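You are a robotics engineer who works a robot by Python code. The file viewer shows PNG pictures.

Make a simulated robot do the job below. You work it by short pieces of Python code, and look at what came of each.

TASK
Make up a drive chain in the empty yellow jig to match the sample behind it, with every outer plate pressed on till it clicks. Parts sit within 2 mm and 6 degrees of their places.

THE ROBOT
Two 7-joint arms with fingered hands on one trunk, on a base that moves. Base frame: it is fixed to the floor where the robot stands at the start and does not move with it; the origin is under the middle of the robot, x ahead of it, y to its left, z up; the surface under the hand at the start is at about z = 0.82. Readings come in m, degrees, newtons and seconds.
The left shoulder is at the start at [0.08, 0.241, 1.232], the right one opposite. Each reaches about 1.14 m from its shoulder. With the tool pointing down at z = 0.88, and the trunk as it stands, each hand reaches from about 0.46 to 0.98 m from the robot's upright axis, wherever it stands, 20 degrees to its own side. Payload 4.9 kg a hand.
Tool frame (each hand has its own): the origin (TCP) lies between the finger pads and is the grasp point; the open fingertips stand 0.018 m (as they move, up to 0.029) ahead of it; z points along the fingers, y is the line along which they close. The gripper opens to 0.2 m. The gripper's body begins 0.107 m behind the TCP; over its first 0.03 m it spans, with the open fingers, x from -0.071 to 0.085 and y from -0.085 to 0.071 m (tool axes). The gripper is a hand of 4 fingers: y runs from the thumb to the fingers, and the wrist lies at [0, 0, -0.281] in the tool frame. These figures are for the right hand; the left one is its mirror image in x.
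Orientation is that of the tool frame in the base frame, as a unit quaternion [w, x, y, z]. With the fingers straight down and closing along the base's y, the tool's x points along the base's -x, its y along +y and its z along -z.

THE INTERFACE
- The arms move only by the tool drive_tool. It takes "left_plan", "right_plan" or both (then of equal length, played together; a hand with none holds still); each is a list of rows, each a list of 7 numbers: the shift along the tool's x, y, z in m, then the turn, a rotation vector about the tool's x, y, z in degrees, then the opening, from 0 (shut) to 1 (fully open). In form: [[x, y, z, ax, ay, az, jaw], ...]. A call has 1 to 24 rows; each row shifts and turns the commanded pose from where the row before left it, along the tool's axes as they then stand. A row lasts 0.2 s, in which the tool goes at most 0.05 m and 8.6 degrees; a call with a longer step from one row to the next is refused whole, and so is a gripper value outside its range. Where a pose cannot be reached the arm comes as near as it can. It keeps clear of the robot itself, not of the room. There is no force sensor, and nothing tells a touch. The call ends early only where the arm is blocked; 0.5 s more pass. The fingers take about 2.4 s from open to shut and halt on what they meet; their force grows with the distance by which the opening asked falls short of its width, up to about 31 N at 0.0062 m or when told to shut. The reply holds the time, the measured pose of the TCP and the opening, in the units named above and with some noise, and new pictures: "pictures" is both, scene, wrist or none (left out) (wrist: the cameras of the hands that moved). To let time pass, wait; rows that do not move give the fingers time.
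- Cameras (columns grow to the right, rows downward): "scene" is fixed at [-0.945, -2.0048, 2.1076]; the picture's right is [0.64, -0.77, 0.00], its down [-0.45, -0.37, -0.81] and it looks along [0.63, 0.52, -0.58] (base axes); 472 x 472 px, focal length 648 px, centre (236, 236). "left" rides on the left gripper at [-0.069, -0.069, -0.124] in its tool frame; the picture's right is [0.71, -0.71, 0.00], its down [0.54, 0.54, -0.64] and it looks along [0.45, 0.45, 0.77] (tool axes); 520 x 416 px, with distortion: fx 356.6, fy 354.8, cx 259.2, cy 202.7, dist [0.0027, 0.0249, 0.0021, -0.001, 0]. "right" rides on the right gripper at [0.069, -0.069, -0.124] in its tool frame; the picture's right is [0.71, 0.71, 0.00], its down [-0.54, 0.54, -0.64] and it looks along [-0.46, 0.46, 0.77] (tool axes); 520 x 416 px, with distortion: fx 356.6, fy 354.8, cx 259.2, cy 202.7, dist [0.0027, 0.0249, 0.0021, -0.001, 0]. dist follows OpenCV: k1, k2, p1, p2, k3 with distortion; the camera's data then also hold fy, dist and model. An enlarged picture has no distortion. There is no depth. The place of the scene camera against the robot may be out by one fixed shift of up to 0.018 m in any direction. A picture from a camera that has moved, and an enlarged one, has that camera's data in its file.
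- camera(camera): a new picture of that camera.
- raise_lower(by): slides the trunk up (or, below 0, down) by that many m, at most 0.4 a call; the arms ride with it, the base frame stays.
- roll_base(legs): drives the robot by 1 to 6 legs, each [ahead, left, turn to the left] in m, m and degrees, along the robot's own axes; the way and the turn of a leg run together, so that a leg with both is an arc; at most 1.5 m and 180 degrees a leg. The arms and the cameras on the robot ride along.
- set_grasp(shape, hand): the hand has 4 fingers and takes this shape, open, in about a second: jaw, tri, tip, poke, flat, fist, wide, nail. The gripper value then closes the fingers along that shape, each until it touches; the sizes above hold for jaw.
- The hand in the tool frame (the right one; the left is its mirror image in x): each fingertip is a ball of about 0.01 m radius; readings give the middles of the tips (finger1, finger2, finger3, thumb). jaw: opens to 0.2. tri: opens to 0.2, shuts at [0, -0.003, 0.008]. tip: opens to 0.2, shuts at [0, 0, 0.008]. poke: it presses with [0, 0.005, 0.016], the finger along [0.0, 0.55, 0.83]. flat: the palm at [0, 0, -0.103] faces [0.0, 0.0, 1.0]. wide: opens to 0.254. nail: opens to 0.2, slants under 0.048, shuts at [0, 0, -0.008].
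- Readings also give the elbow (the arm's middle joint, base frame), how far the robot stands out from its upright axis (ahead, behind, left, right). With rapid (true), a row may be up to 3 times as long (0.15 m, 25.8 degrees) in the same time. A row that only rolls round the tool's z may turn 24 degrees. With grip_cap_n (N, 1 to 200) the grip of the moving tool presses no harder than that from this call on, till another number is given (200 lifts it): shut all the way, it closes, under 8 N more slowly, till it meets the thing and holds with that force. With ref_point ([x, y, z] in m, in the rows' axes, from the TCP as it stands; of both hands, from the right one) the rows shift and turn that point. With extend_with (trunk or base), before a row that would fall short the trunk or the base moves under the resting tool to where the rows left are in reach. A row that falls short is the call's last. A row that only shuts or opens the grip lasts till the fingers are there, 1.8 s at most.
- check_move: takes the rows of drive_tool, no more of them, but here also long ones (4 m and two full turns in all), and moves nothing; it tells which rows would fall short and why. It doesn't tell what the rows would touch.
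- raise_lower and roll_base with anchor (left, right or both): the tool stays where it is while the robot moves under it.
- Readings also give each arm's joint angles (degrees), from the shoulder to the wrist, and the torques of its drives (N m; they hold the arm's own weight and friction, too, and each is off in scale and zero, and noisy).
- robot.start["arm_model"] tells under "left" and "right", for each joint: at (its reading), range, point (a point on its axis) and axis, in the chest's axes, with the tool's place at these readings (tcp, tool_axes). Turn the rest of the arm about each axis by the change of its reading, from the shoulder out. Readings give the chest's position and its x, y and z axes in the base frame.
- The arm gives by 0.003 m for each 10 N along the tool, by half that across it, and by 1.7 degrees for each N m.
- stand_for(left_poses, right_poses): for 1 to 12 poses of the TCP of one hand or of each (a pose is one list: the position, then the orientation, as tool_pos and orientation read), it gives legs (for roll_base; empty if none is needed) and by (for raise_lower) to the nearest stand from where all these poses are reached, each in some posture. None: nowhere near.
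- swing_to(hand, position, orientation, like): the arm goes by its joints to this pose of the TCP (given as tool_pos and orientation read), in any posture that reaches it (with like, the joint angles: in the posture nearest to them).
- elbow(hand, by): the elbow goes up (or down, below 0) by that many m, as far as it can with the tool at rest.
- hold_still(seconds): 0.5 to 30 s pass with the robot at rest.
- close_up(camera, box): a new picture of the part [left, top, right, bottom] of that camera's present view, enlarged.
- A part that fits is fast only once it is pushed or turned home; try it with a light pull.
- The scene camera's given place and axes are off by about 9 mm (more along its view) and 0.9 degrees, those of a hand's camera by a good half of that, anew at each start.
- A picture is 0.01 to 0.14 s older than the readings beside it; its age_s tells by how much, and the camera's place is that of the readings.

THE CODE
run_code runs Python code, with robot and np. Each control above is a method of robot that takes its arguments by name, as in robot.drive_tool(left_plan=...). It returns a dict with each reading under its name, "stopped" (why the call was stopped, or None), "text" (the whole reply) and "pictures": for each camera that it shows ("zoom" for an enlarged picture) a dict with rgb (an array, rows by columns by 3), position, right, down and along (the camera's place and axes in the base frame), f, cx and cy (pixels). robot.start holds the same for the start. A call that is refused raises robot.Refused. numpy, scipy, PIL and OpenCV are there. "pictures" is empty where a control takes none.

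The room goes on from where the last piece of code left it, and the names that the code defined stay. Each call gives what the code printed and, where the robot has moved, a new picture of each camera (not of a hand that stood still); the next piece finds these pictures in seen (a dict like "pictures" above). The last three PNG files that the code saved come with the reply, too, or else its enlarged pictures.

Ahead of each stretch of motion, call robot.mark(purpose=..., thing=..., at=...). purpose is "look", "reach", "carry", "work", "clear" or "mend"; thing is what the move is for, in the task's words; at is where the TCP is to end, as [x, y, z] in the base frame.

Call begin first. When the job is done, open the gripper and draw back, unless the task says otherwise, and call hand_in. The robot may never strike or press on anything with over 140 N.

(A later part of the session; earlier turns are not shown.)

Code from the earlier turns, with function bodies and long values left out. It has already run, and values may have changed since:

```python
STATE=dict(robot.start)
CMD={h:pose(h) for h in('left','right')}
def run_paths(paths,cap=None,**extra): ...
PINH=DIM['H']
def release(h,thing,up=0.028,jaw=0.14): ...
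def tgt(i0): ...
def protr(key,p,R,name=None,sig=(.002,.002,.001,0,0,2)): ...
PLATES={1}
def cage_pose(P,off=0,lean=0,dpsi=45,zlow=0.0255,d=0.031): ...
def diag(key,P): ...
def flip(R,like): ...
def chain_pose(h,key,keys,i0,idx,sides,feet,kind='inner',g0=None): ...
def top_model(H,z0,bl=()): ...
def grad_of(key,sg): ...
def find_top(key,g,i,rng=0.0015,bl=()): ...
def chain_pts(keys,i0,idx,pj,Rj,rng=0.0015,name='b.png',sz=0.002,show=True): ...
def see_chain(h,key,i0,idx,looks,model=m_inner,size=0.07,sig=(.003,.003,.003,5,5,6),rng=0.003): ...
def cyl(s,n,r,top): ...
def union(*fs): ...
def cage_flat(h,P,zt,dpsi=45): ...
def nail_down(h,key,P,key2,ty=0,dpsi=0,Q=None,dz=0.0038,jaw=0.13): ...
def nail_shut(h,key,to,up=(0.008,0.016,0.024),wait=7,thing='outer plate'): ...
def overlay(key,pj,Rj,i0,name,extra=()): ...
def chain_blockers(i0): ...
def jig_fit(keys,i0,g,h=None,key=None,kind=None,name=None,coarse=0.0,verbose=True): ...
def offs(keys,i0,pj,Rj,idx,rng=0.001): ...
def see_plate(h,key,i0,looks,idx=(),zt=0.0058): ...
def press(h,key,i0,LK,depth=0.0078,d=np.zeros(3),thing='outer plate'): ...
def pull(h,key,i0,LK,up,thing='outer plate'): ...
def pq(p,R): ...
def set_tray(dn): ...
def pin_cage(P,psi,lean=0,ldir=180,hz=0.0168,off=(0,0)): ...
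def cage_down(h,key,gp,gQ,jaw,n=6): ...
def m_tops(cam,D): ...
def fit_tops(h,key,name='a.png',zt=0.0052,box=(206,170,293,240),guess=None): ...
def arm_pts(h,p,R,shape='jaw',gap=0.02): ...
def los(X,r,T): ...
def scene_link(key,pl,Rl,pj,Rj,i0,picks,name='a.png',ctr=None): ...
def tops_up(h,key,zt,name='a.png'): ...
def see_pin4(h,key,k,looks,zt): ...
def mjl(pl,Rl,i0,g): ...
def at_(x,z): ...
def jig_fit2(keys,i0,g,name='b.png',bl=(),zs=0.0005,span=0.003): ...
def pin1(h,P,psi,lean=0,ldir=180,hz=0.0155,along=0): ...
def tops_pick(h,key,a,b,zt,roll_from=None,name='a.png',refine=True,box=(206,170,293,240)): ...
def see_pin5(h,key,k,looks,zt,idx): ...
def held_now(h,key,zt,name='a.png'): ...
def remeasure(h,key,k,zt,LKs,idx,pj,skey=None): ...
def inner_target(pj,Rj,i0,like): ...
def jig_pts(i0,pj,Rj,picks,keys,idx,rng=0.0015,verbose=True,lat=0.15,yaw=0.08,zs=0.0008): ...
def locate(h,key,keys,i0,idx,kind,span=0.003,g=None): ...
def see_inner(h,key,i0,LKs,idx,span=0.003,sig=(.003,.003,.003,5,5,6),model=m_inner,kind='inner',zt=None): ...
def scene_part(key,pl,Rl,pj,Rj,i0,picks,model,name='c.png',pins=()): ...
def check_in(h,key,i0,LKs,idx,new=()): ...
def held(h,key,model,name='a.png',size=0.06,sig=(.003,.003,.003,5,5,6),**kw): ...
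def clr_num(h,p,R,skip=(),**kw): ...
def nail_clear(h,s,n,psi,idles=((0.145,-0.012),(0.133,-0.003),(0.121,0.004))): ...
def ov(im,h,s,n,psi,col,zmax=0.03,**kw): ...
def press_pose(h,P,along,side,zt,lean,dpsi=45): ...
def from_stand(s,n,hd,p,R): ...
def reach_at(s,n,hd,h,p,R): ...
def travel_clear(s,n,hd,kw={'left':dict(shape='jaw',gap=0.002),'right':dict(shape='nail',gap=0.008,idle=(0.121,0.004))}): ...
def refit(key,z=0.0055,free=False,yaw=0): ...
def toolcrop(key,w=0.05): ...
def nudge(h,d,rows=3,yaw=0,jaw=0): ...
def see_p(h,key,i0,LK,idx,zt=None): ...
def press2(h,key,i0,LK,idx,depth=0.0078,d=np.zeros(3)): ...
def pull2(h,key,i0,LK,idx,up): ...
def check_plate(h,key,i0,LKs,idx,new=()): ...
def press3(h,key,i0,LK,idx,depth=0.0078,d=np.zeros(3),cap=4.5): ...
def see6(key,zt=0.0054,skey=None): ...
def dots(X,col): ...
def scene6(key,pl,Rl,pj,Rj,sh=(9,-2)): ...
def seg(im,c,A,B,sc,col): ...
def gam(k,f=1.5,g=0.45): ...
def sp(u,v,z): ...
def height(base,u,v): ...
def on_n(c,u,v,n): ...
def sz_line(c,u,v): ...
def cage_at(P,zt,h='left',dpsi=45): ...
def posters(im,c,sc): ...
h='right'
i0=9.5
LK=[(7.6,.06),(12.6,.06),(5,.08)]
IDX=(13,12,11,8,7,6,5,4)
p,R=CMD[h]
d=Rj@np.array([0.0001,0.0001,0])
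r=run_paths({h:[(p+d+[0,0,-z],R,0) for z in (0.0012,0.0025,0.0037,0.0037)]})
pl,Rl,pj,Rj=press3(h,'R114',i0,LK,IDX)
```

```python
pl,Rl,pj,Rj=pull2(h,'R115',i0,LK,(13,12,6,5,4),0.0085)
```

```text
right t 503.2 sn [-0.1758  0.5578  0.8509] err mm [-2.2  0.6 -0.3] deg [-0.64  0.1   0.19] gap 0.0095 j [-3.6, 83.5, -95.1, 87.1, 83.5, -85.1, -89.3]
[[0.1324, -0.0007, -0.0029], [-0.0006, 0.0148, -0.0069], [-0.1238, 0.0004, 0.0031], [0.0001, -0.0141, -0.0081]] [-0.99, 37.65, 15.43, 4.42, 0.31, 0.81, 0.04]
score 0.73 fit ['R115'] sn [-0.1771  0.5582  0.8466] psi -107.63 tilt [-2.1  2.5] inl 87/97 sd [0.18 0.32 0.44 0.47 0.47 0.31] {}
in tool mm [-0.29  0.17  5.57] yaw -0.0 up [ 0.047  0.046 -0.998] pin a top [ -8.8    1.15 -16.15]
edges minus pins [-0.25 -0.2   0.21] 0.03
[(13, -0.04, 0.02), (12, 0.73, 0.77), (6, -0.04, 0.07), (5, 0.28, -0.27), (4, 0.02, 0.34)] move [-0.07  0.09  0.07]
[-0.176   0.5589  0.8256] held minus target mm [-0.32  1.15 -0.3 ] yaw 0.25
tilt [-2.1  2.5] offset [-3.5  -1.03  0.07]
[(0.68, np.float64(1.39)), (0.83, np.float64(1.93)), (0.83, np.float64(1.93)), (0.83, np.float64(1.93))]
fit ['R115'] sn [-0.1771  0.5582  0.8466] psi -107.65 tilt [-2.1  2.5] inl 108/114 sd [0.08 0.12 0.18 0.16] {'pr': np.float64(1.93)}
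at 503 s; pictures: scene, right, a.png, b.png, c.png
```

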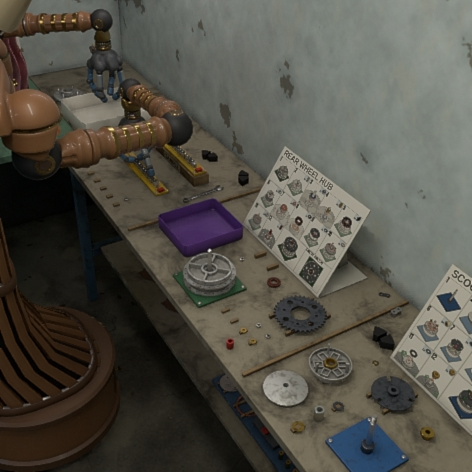

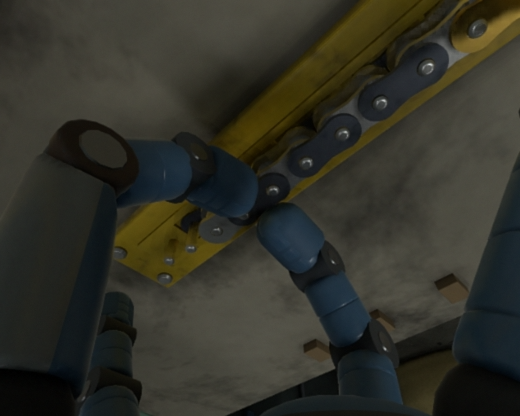

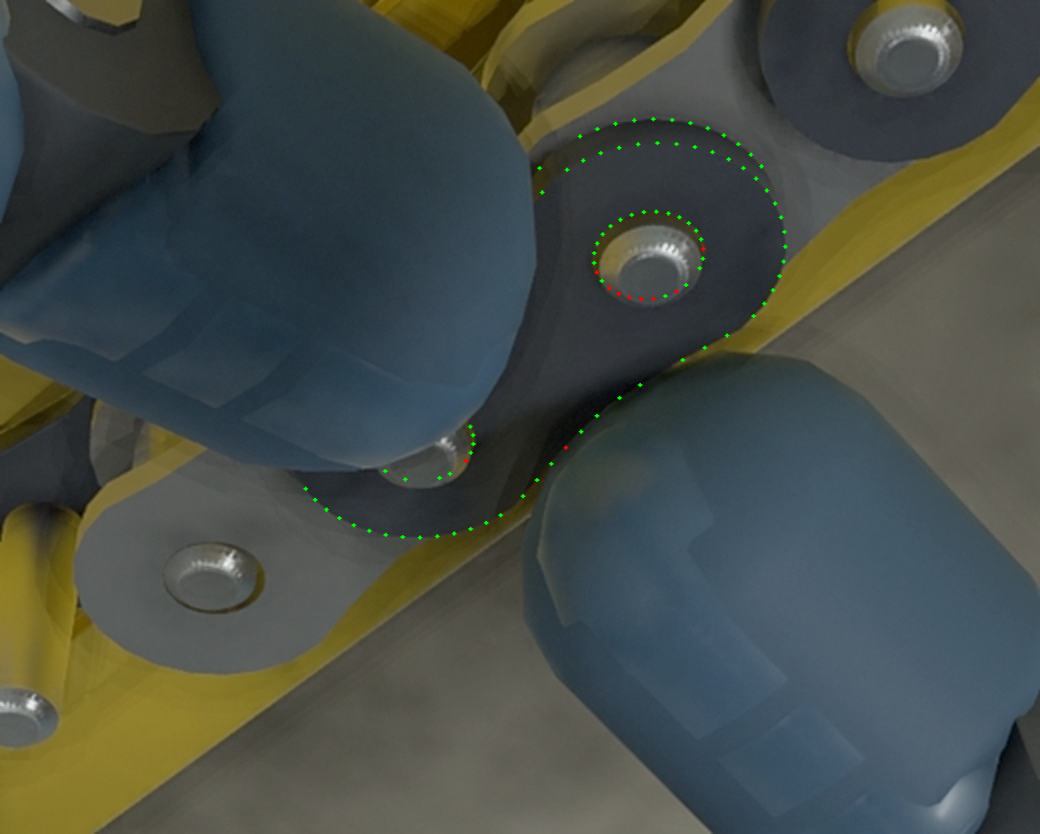

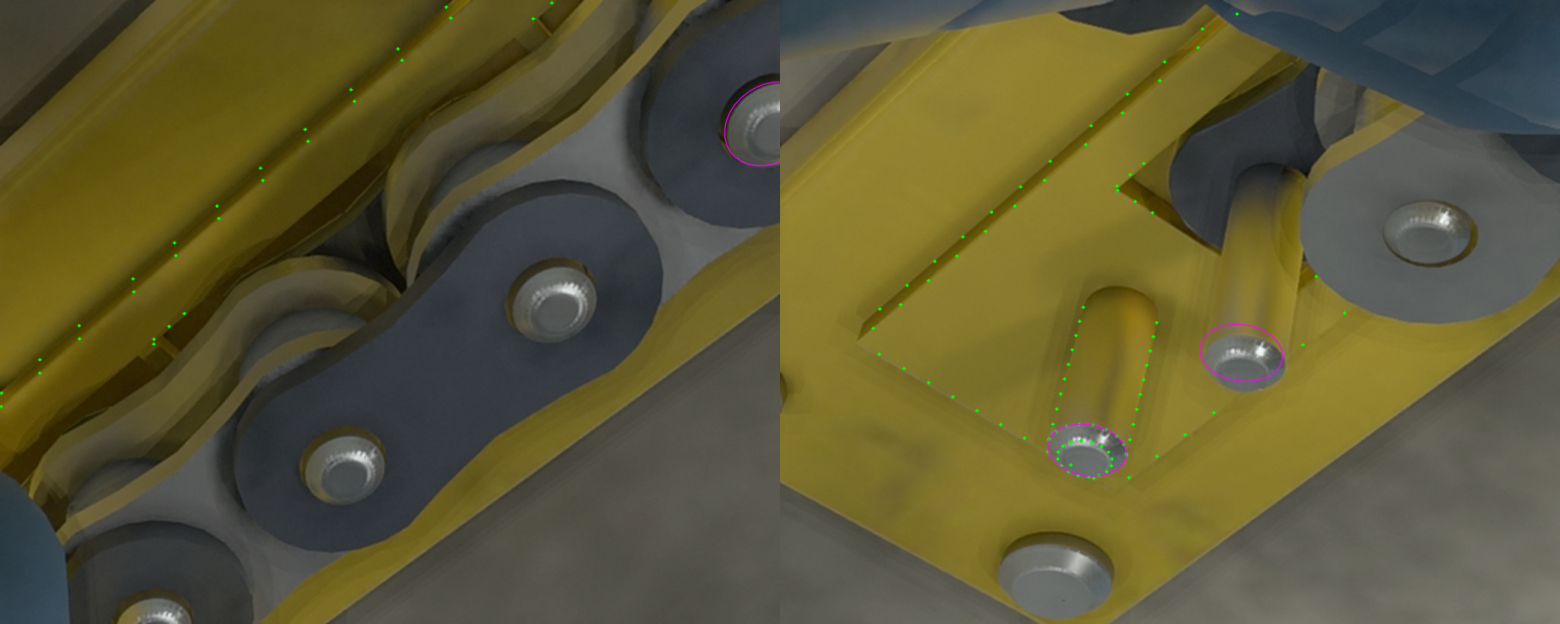

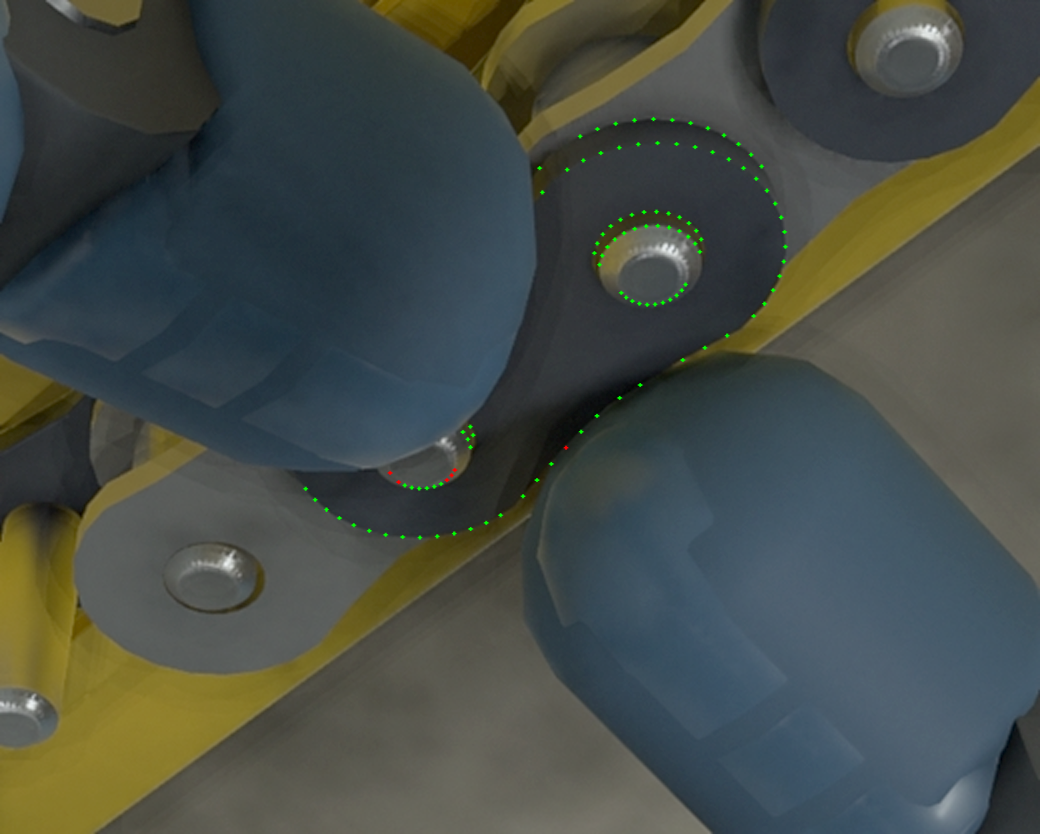

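```python
p,R=CMD[h]
robot.mark(purpose='work',thing='set the pulled link back in its pocket',at=list(p-[0,0,0.004]))
d=Rj@np.array([0.0003,-0.0007,0])
r=run_paths({h:[(p+d+[0,0,-z],R,0) for z in (0.001,0.003,0.005,0.0058)]})
pl,Rl,pj,Rj=see_p(h,'R116',i0,LK,(13,6,5,4))
print(offs(['R116','R116k','R116m','R116q'],i0,pj,Rj,(7,8,11,12),rng=0.0012))
```

```text
right t 504.7 sn [-0.1752  0.5586  0.8494] err mm [-2.   0.8  4. ] deg [-1.35  0.29  0.1 ] gap 0.0095 j [-4.2, 83.4, -95.3, 86.2, 83.6, -85.5, -89.6]
score 0.69 fit ['R116'] sn [-0.1764  0.5597  0.8448] psi -107.75 tilt [0.1 7.1] inl 81/94 sd [0.21 0.36 0.52 0.53 0.49 0.42] {}
in tool mm [-0.25  0.49  5.02] yaw 0.1 up [ 0.021  0.125 -0.992] pin a top [ -9.33   3.14 -16.32]
edges minus pins [-0.12 -0.05  0.05] -0.04
[(13, -0.01, 0.02), (6, 0.1, 0.05), (5, -0.09, 0.06), (4, 0.05, -0.14)] move [-0.03  0.03  0.03]
[-0.1762  0.5596  0.8258] held minus target mm [ 0.53  0.34 -2.28] yaw 0.29
tilt [0.1 7.1] offset [-2.84 -0.63  3.34]
R116 {7: (-0.54, 1.4), 8: (-0.3, 1.07), 11: (0.39, 1.06), 12: (0.21, 0.66)}
{7: array([-0.54,  1.4 ]), 8: array([-0.3 ,  1.07]), 11: array([0.39, 1.06]), 12: array([0.21, 0.66])}
at 506 s; pictures: scene, a.png, b.png
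```

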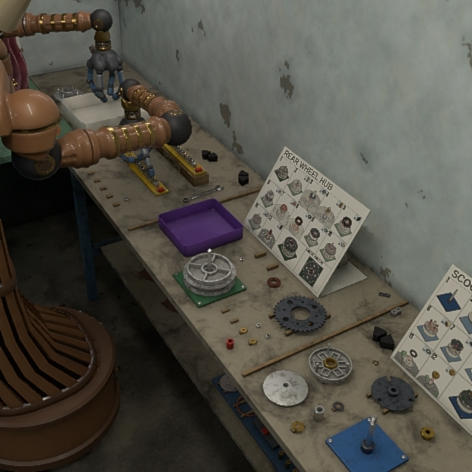

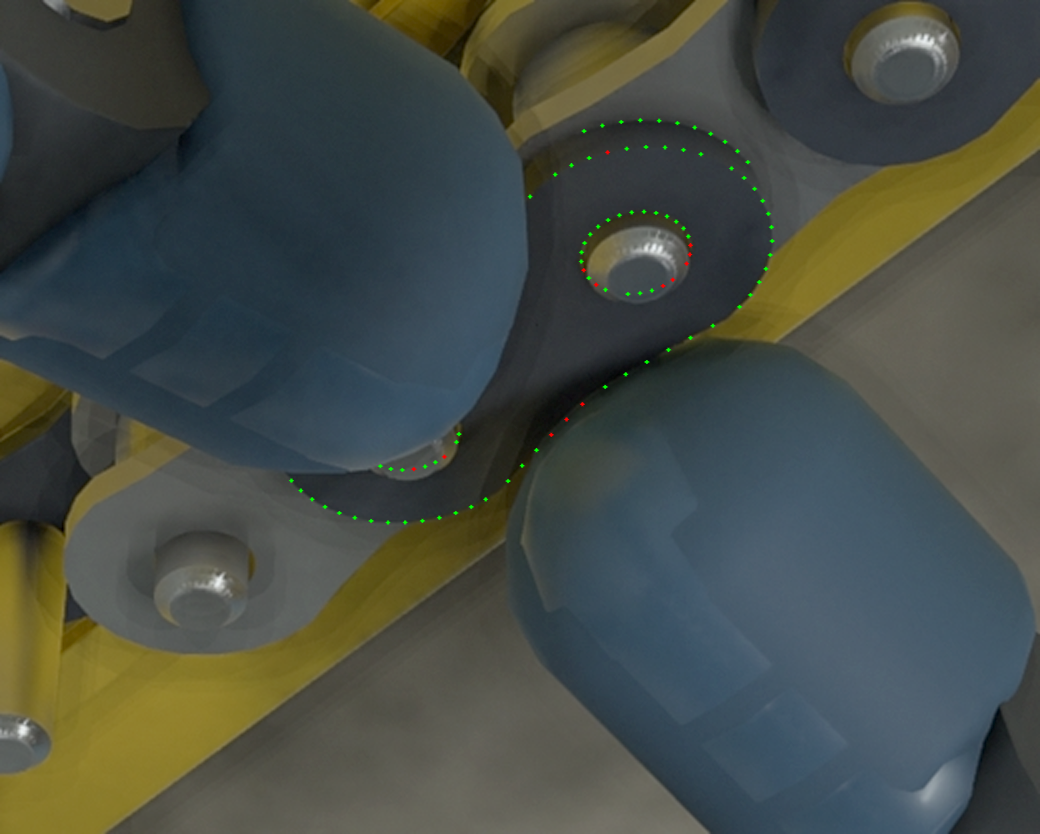

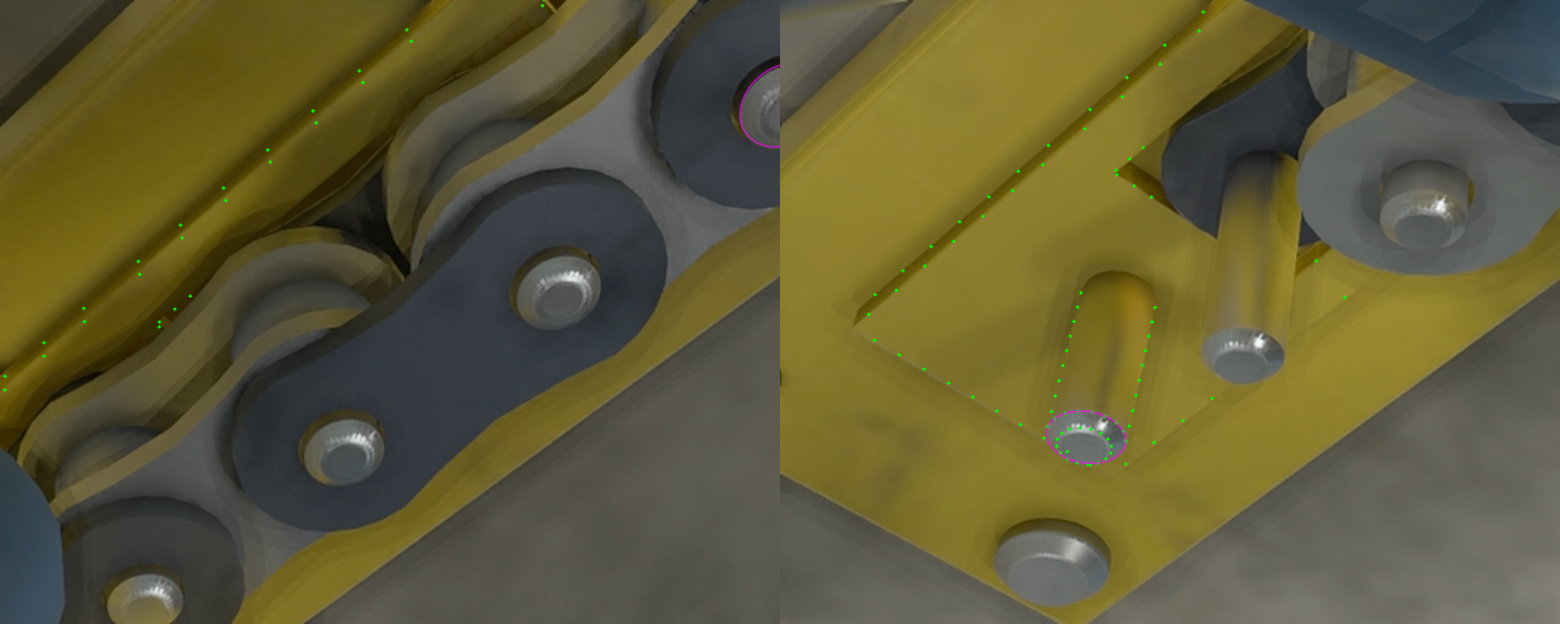

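```python
p,R=CMD[h]
robot.mark(purpose='mend',thing='reseat the link in its pocket',at=list(p+[0,0,0.002]))
d=Rj@np.array([-0.0002,0.0012,0])
r=run_paths({h:[(p+[0,0,0.0025],R,0),(p+d*0.4+[0,0,0.0046],R,0),(p+d+[0,0,0.0052],R,0),(p+d+[0,0,0.0052],R,0)]})
pl,Rl,pj,Rj=see_p(h,'R117',i0,LK,(13,6,5,4))
def basepos(pl,Rl,pj,Rj):
    b=pl-Rl[:,2]*(PINH-0.004);print('base of link in jig mm',np.round(Rj.T@(b-pj)*1e3,2))
basepos(pl,Rl,pj,Rj)
print(offs(['R117','R117k','R117m','R117q'],i0,pj,Rj,(7,8,11,12),rng=0.002))
```

```text
right t 507.2 sn [-0.1757  0.5586  0.8501] err mm [-0.9  0.1 -0.5] deg [-0.78  0.29  0.1 ] gap 0.0087 j [-3.8, 84.3, -95.7, 87.0, 84.3, -84.7, -89.3]
score 0.71 fit ['R117'] sn [-0.1781  0.5609  0.8462] psi -108.01 tilt [-1.9 -3.1] inl 82/94 sd [0.2  0.36 0.51 0.52 0.6  0.35] {}
in tool mm [-0.49 -0.89  6.  ] yaw 0.3 up [ 0.047 -0.053 -0.997] pin a top [ -9.    -2.08 -15.71]
edges minus pins [-0.44 -0.11  0.4 ] -0.13
[(13, -0.02, 0.05), (6, -0.04, -0.0), (5, 0.33, -0.11), (4, 0.03, 0.44)] move [-0.01  0.08  0.04]
[-0.1773  0.5593  0.8256] held minus target mm [-0.05 -1.14 -0.71] yaw -0.24
tilt [-1.9 -3.1] offset [-3.5   0.68  0.7 ]
base of link in jig mm [-0.2  -0.68  3.33]
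R117 {7: (-0.98, 0.58), 8: (-0.68, 0.46), 11: (-0.05, 0.04), 12: (0.17, -0.23)}
{7: array([-0.98,  0.58]), 8: array([-0.68,  0.46]), 11: array([-0.05,  0.04]), 12: array([ 0.17, -0.23])}
at 508 s; pictures: scene, a.png, b.png
```

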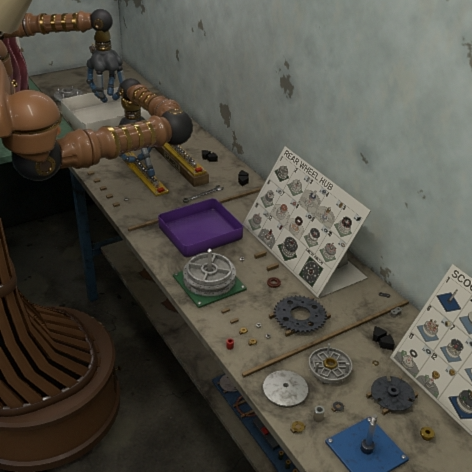

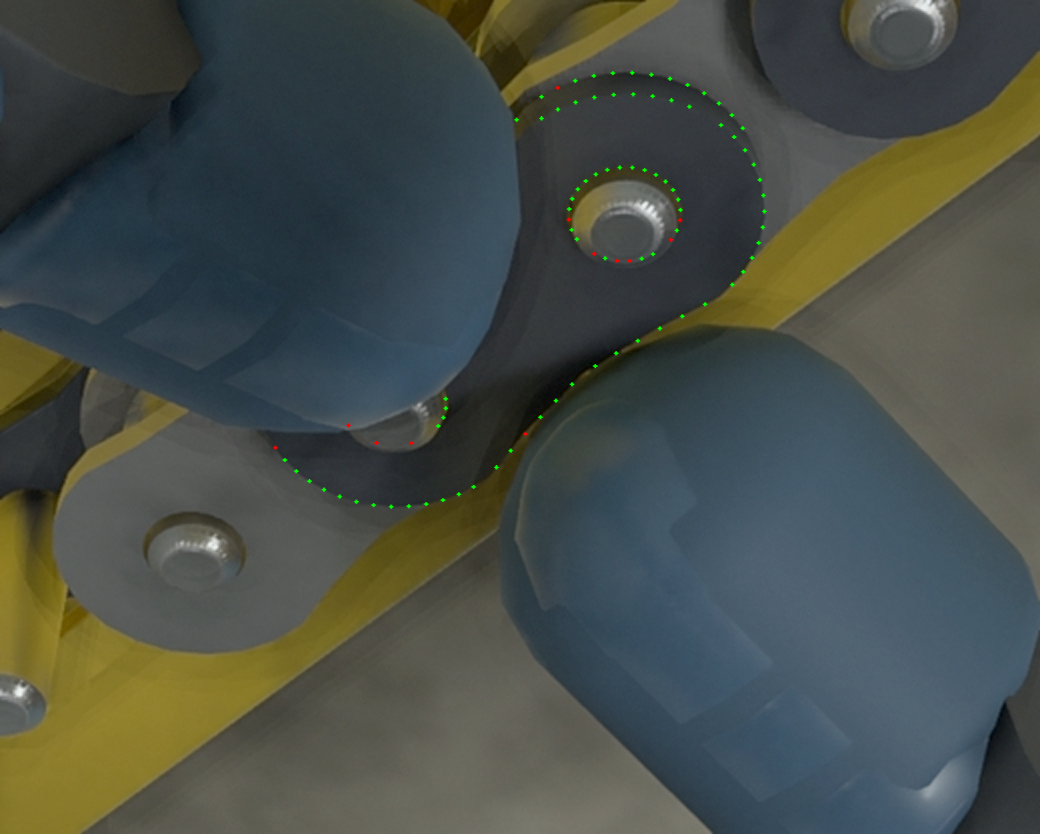

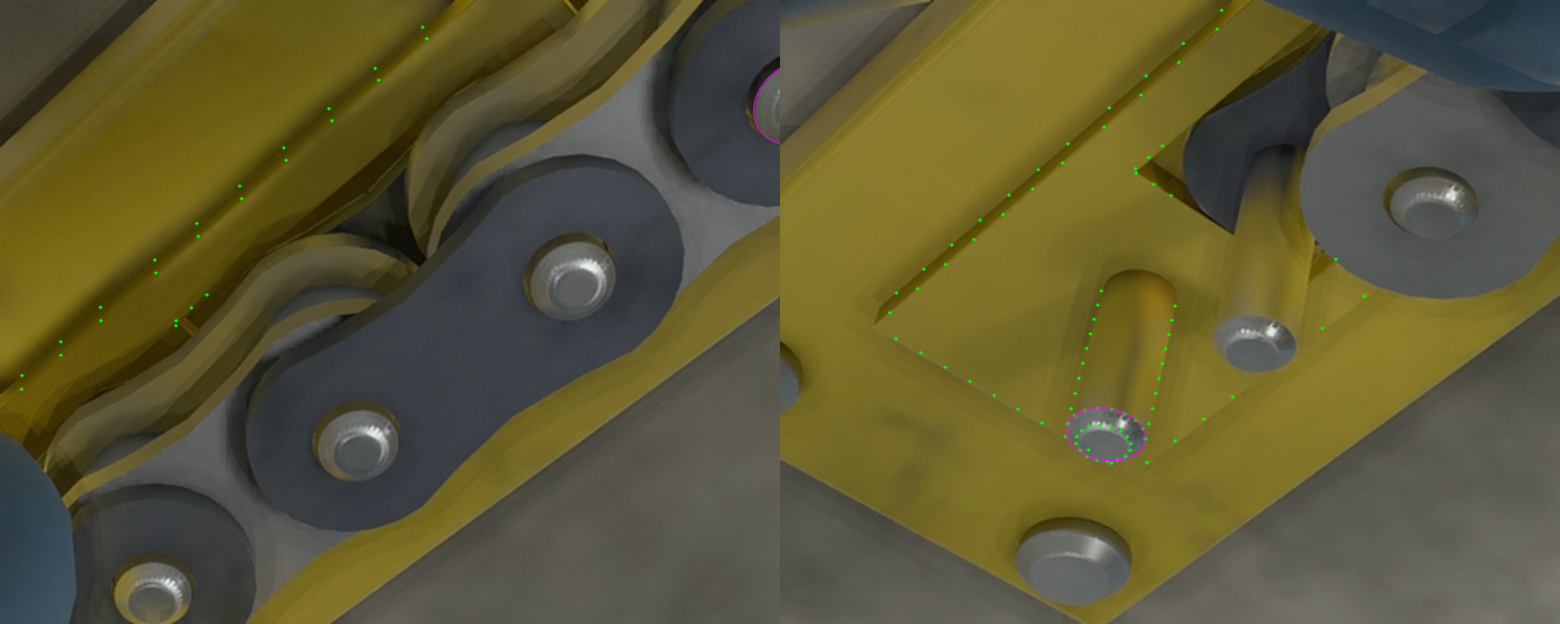

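```python
p,R=CMD[h]
d=Rj@np.array([0.0,0.0009,0])
r=run_paths({h:[(p+d,R,0),(p+d+[0,0,-0.001],R,0),(p+d+[0,0,-0.0025],R,0),(p+d+[0,0,-0.004],R,0),(p+d+[0,0,-0.0046],R,0)]})
pl,Rl,pj,Rj=see_p(h,'R118',i0,LK,(13,6,5,4))
basepos(pl,Rl,pj,Rj)
print(offs(['R118','R118k','R118m','R118q'],i0,pj,Rj,(7,8,11,12),rng=0.002))
```

```text
right t 509.1 sn [-0.1758  0.5589  0.8502] err mm [ 0.1 -0.3  4.2] deg [-1.44  0.23  0.19] gap 0.0079 j [-4.2, 84.2, -95.8, 86.5, 84.2, -85.1, -89.4]
score 0.73 fit ['R118'] sn [-0.1776  0.561   0.8435] psi -107.88 tilt [-0.2 -8. ] inl 84/96 sd [0.19 0.32 0.47 0.48 0.67 0.3 ] {}
in tool mm [-0.48 -1.1   6.27] yaw 0.2 up [ 0.028 -0.14  -0.99 ] pin a top [ -9.41  -4.13 -15.08]
edges minus pins [-0.87 -0.44  0.92] -0.03
[(13, -0.01, 0.03), (6, -0.14, -0.14), (5, 0.13, 0.02), (4, 0.05, 0.7)] move [-0.04  0.39  0.04]
[-0.1767  0.5602  0.8246] held minus target mm [-0.13 -0.38 -2.42] yaw -0.45
tilt [-0.2 -8. ] offset [-3.51  0.61  3.86]
base of link in jig mm [-0.79  1.55  1.75]
R118 {7: (-0.59, -0.24), 8: (-0.44, -0.28), 11: (0.15, -0.4), 12: (0.62, -0.84)}
{7: array([-0.59, -0.24]), 8: array([-0.44, -0.28]), 11: array([ 0.15, -0.4 ]), 12: array([ 0.62, -0.84])}
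at 509 s; pictures: scene, a.png, b.png
```

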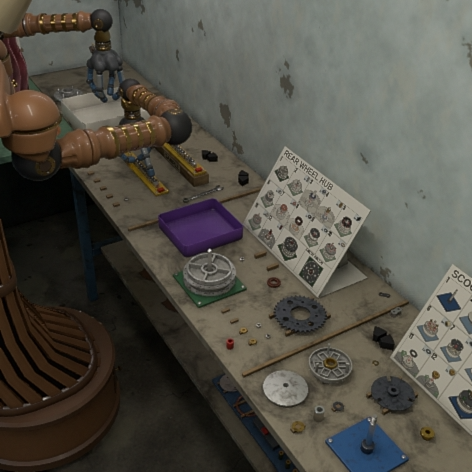

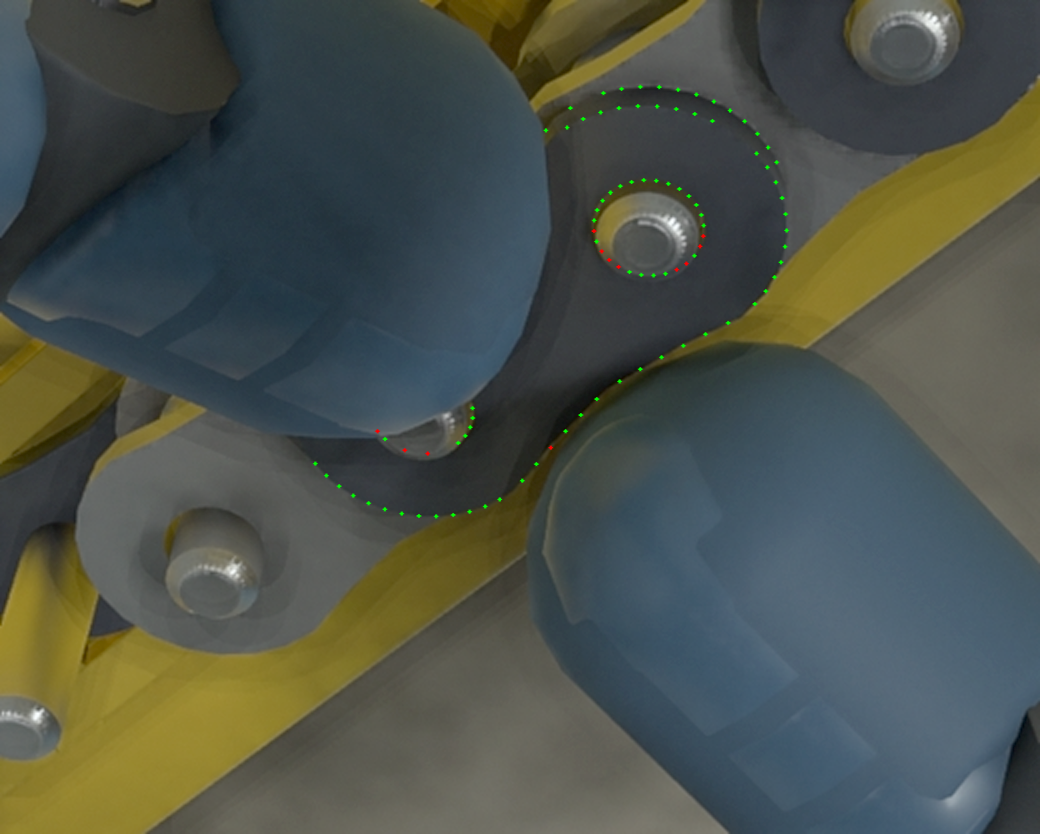

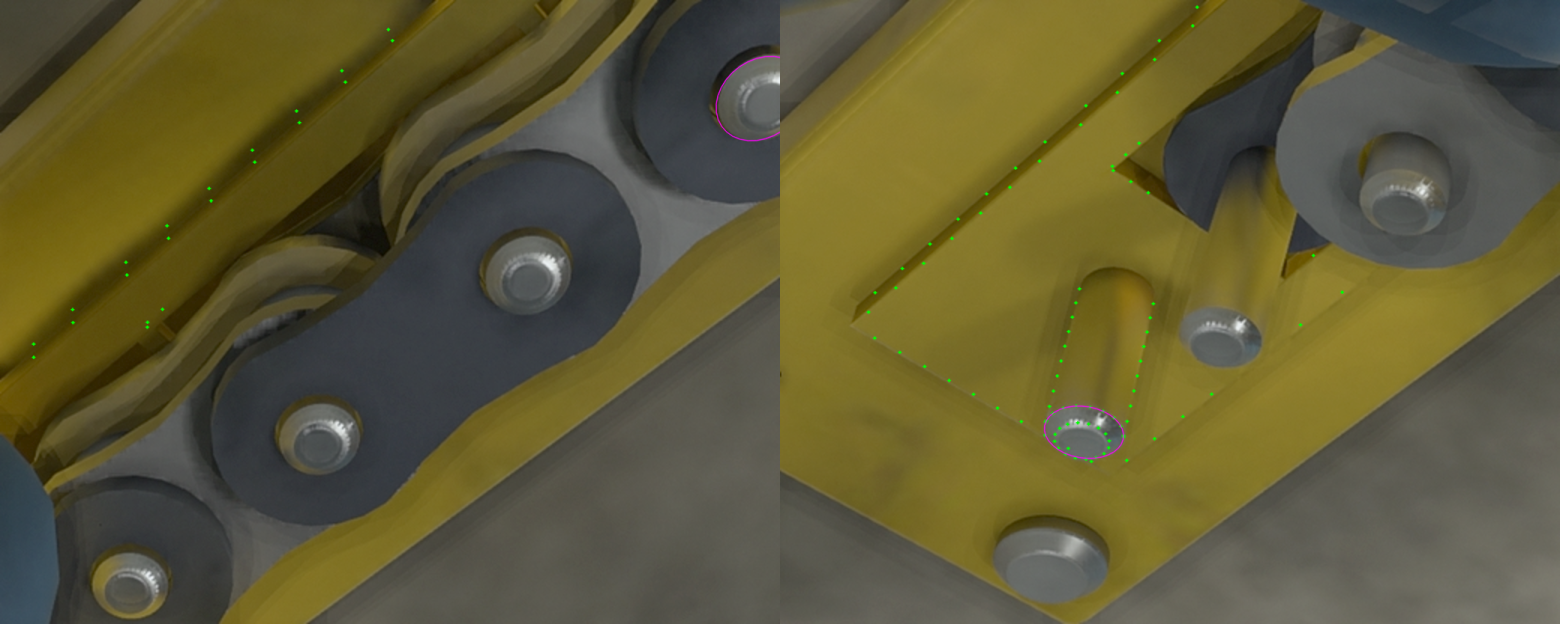

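```python
p,R=CMD[h]
d=Rj@np.array([0.0003,-0.0019,0])
r=run_paths({h:[(p+[0,0,0.002],R,0),(p+d*0.3+[0,0,0.0032],R,0),(p+d*0.7+[0,0,0.0033],R,0),(p+d+[0,0,0.0032],R,0),(p+d+[0,0,0.0030],R,0)]})
pl,Rl,pj,Rj=see_p(h,'R119',i0,LK,(13,4))
basepos(pl,Rl,pj,Rj)
print(offs(['R119','R119k','R119m','R119q'],i0,pj,Rj,(5,6,7,8,11,12),rng=0.002))
```

```text
right t 510.2 sn [-0.1754  0.5586  0.8521] err mm [-1.9  0.4  3.1] deg [-1.    0.4   0.19] gap 0.0075 j [-4.0, 84.1, -95.6, 86.6, 84.2, -85.1, -89.4]
score 0.74 fit ['R119'] sn [-0.1757  0.5609  0.8434] psi -108.20 tilt [-0.6 -2.6] inl 83/97 sd [0.22 0.38 0.55 0.55 0.56 0.37] {}
in tool mm [-0.51 -0.38  6.77] yaw 0.4 up [ 0.03  -0.044 -0.999] pin a top [ -9.39  -1.38 -14.8 ]
edges minus pins [-0.19 -0.22  0.11] 0.10
[(13, -0.02, 0.01), (4, 0.1, 0.24)] move [-0.07  0.08  0.08]
[-0.1754  0.5594  0.8245] held minus target mm [ 0.49 -1.01 -2.42] yaw -0.21
tilt [-0.6 -2.6] offset [-3.24  0.07  1.36]
base of link in jig mm [-0.06 -0.69  1.6 ]
R119 {5: (0.09, -0.31), 6: (-0.26, -0.24), 7: (-0.43, -0.5), 8: (-0.22, -0.53), 11: (0.06, -0.49), 12: (0.28, -0.37)}
{5: array([ 0.09, -0.31]), 6: array([-0.26, -0.24]), 7: array([-0.43, -0.5 ]), 8: array([-0.22, -0.53]), 11: array([ 0.06, -0.49]), 12: array([ 0.28, -0.37])}
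at 510 s; pictures: scene, a.png, b.png
```

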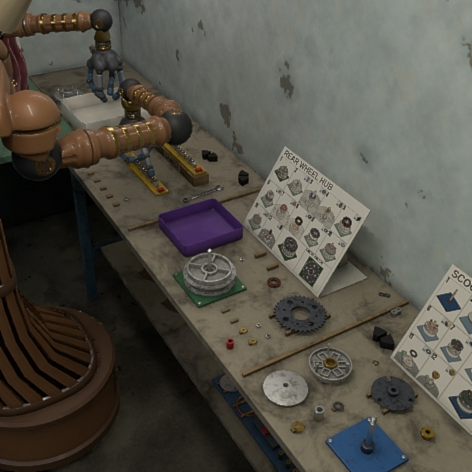

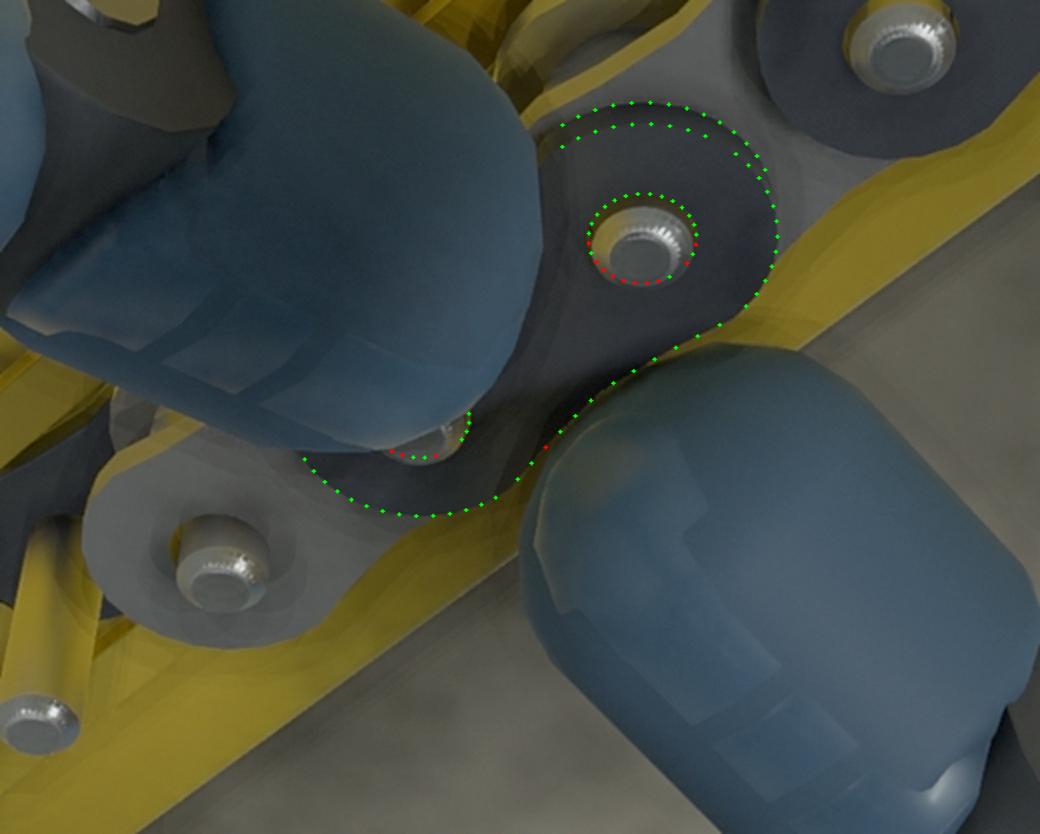

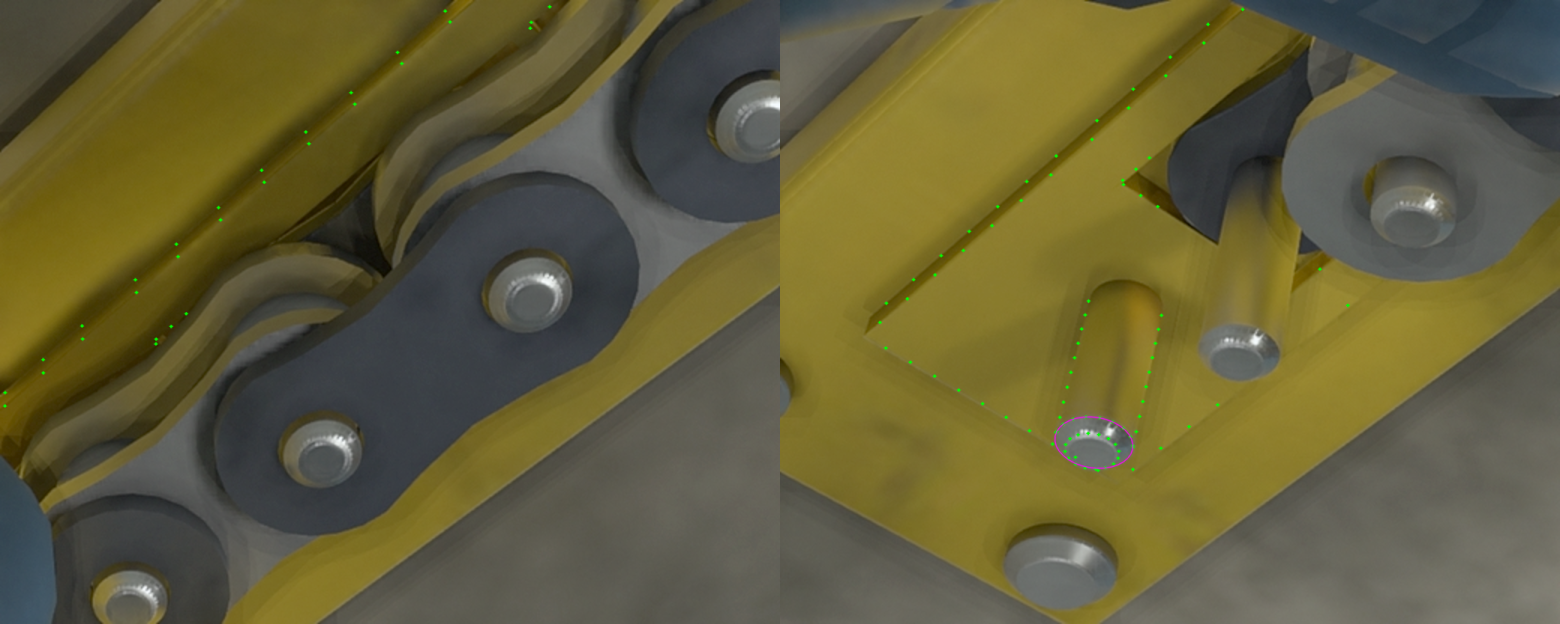

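```python
p,R=CMD[h]
d=Rj@np.array([-0.0002,0.0009,0])
r=run_paths({h:[(p+[0,0,-0.001],R,0),(p+d*0.5+[0,0,-0.002],R,0),(p+d+[0,0,-0.0026],R,0)]})
pl,Rl,pj,Rj=see_p(h,'R120',i0,LK,(13,4))
basepos(pl,Rl,pj,Rj)
print(offs(['R120','R120k','R120m','R120q'],i0,pj,Rj,(5,6,7,8,11,12),rng=0.002))
```

```text
right t 511.4 sn [-0.1756  0.5576  0.8502] err mm [-2.   0.5  3.8] deg [-1.32  0.45  0.19] gap 0.0075 j [-4.3, 84.1, -95.7, 86.4, 84.2, -85.3, -89.4]
score 0.74 fit ['R120'] sn [-0.1779  0.5603  0.8425] psi -107.76 tilt [-0.  -0.3] inl 83/93 sd [0.21 0.35 0.52 0.54 0.56 0.39] {}
in tool mm [-0.41 -0.35  6.48] yaw 0.2 up [ 0.026 -0.006 -1.   ] pin a top [ -9.37  -0.51 -15.07]
edges minus pins [-0.33 -0.21 -0.04] 0.07
[(13, -0.02, 0.02), (4, 0.08, 0.14)] move [-0.09  0.13  0.07]
[-0.1773  0.5599  0.8265] held minus target mm [ 0.08  0.07 -5.28] yaw -0.31
tilt [-0.  -0.3] offset [-3.33 -0.09  0.81]
base of link in jig mm [-0.64 -0.31 -1.28]
R120 {5: (-0.12, -0.64), 6: (-0.82, -0.68), 7: (-0.8, -0.75), 8: (-1.05, -1.11), 11: (-1.49, -1.37), 12: (-1.76, -1.49)}
{5: array([-0.12, -0.64]), 6: array([-0.82, -0.68]), 7: array([-0.8 , -0.75]), 8: array([-1.05, -1.11]), 11: array([-1.49, -1.37]), 12: array([-1.76, -1.49])}
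at 512 s; pictures: scene, a.png, b.png
```

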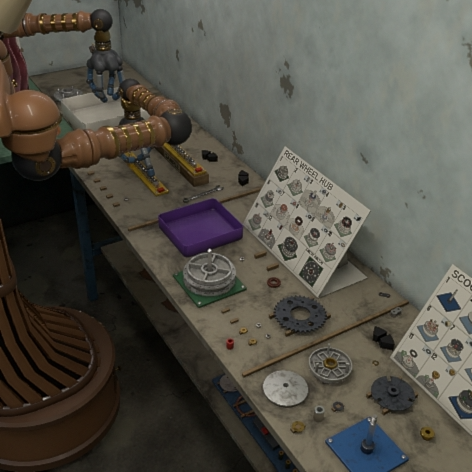

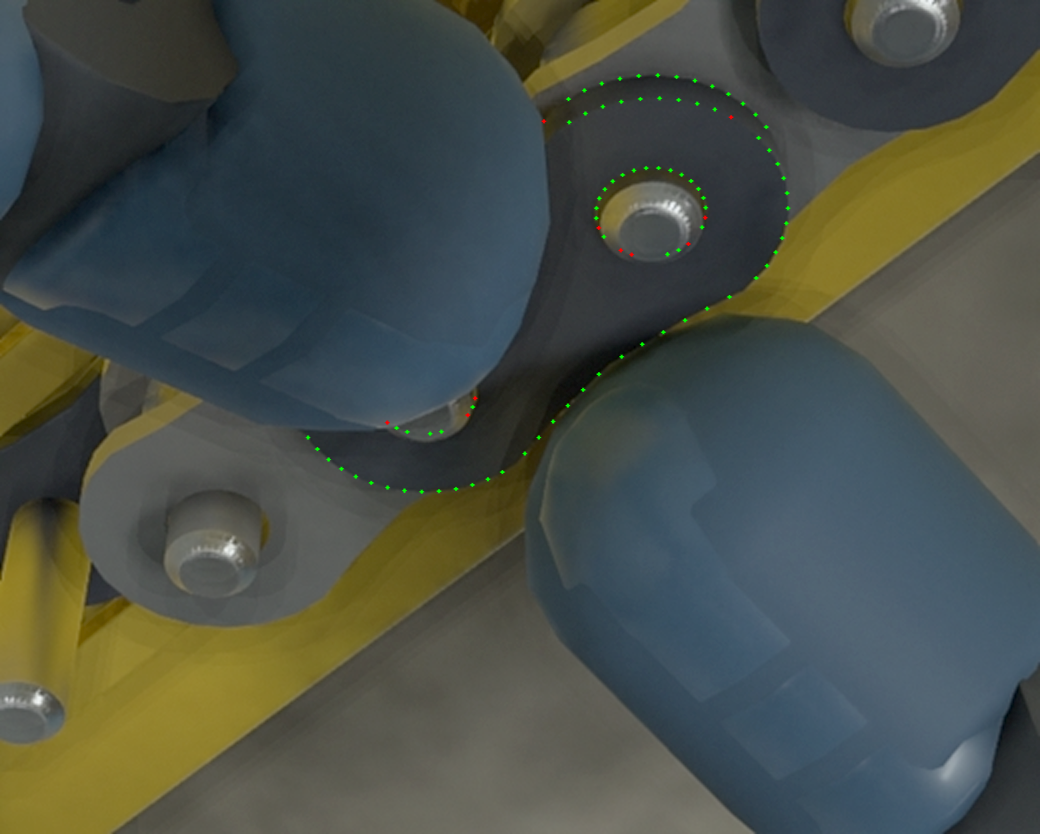

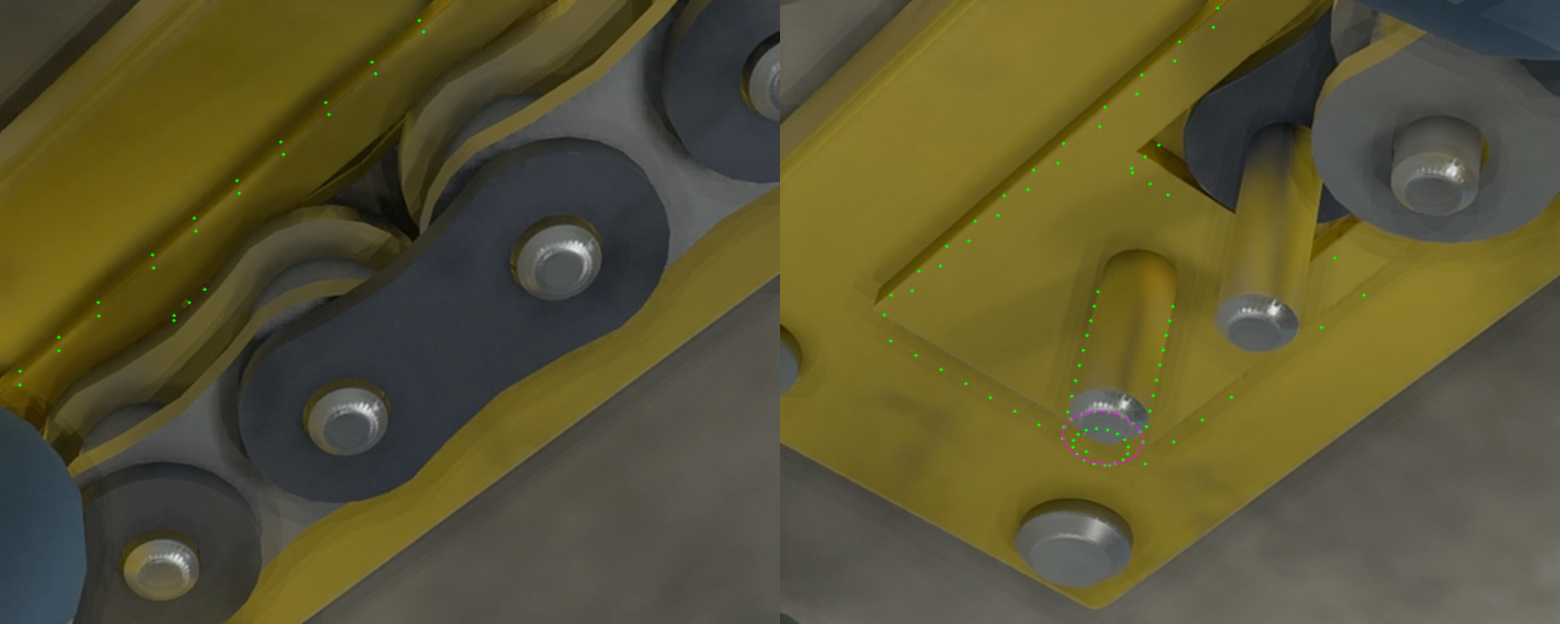

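```python
r=release(h,'outer plate',up=0.034,jaw=0.15)
PLATES.add(5)
pj,Rj,of=check_plate(h,'R121',i0,[(7,.06),(12.4,.06),(4,.08)],(13,6,5,4,3,2),(7,8,9,10,11,12))
```

```text
right t 514.0 sn [-0.1758  0.5583  0.88  ] err mm [-1.4  0.  -0.4] deg [ 0.16 -0.03  0.03] gap 0.0294 j [-2.9, 85.8, -94.0, 88.4, 85.7, -85.6, -89.0]
edges minus pins [-1.31 -0.77  1.66] 0.07
[(13, -0.02, -0.0), (6, 0.08, 0.07), (5, 0.28, -0.13), (4, -0.24, 0.13)] move [-0.09  0.72  0.09]
score 0.80 fit ['R121'] sn [-0.1762  0.5588  0.8422] psi 72.16 tilt [0.2 0.6] inl 133/140 sd [0.12 0.23 0.37 0.39 0.4  0.23] {}
seat [-0.08 -0.09 -0.48] yaw 0.2 tilt [0.2 0.6]
[(0.74, np.float64(0.46)), (0.81, np.float64(1.96)), (0.81, np.float64(1.96)), (0.81, np.float64(1.96))]
fit ['R121'] sn [-0.1762  0.5588  0.8422] psi 72.15 tilt [0.2 0.6] inl 134/140 sd [0.08 0.12 0.23 0.13] {'pr': np.float64(1.96)}
R121 {7: (-0.14, 0.39), 8: (-0.07, 0.0), 9: (0.16, 0.15), 10: (0.28, 0.24), 12: (0.32, -0.26)}
at 514 s; pictures: scene, right, b.png, a.png
```

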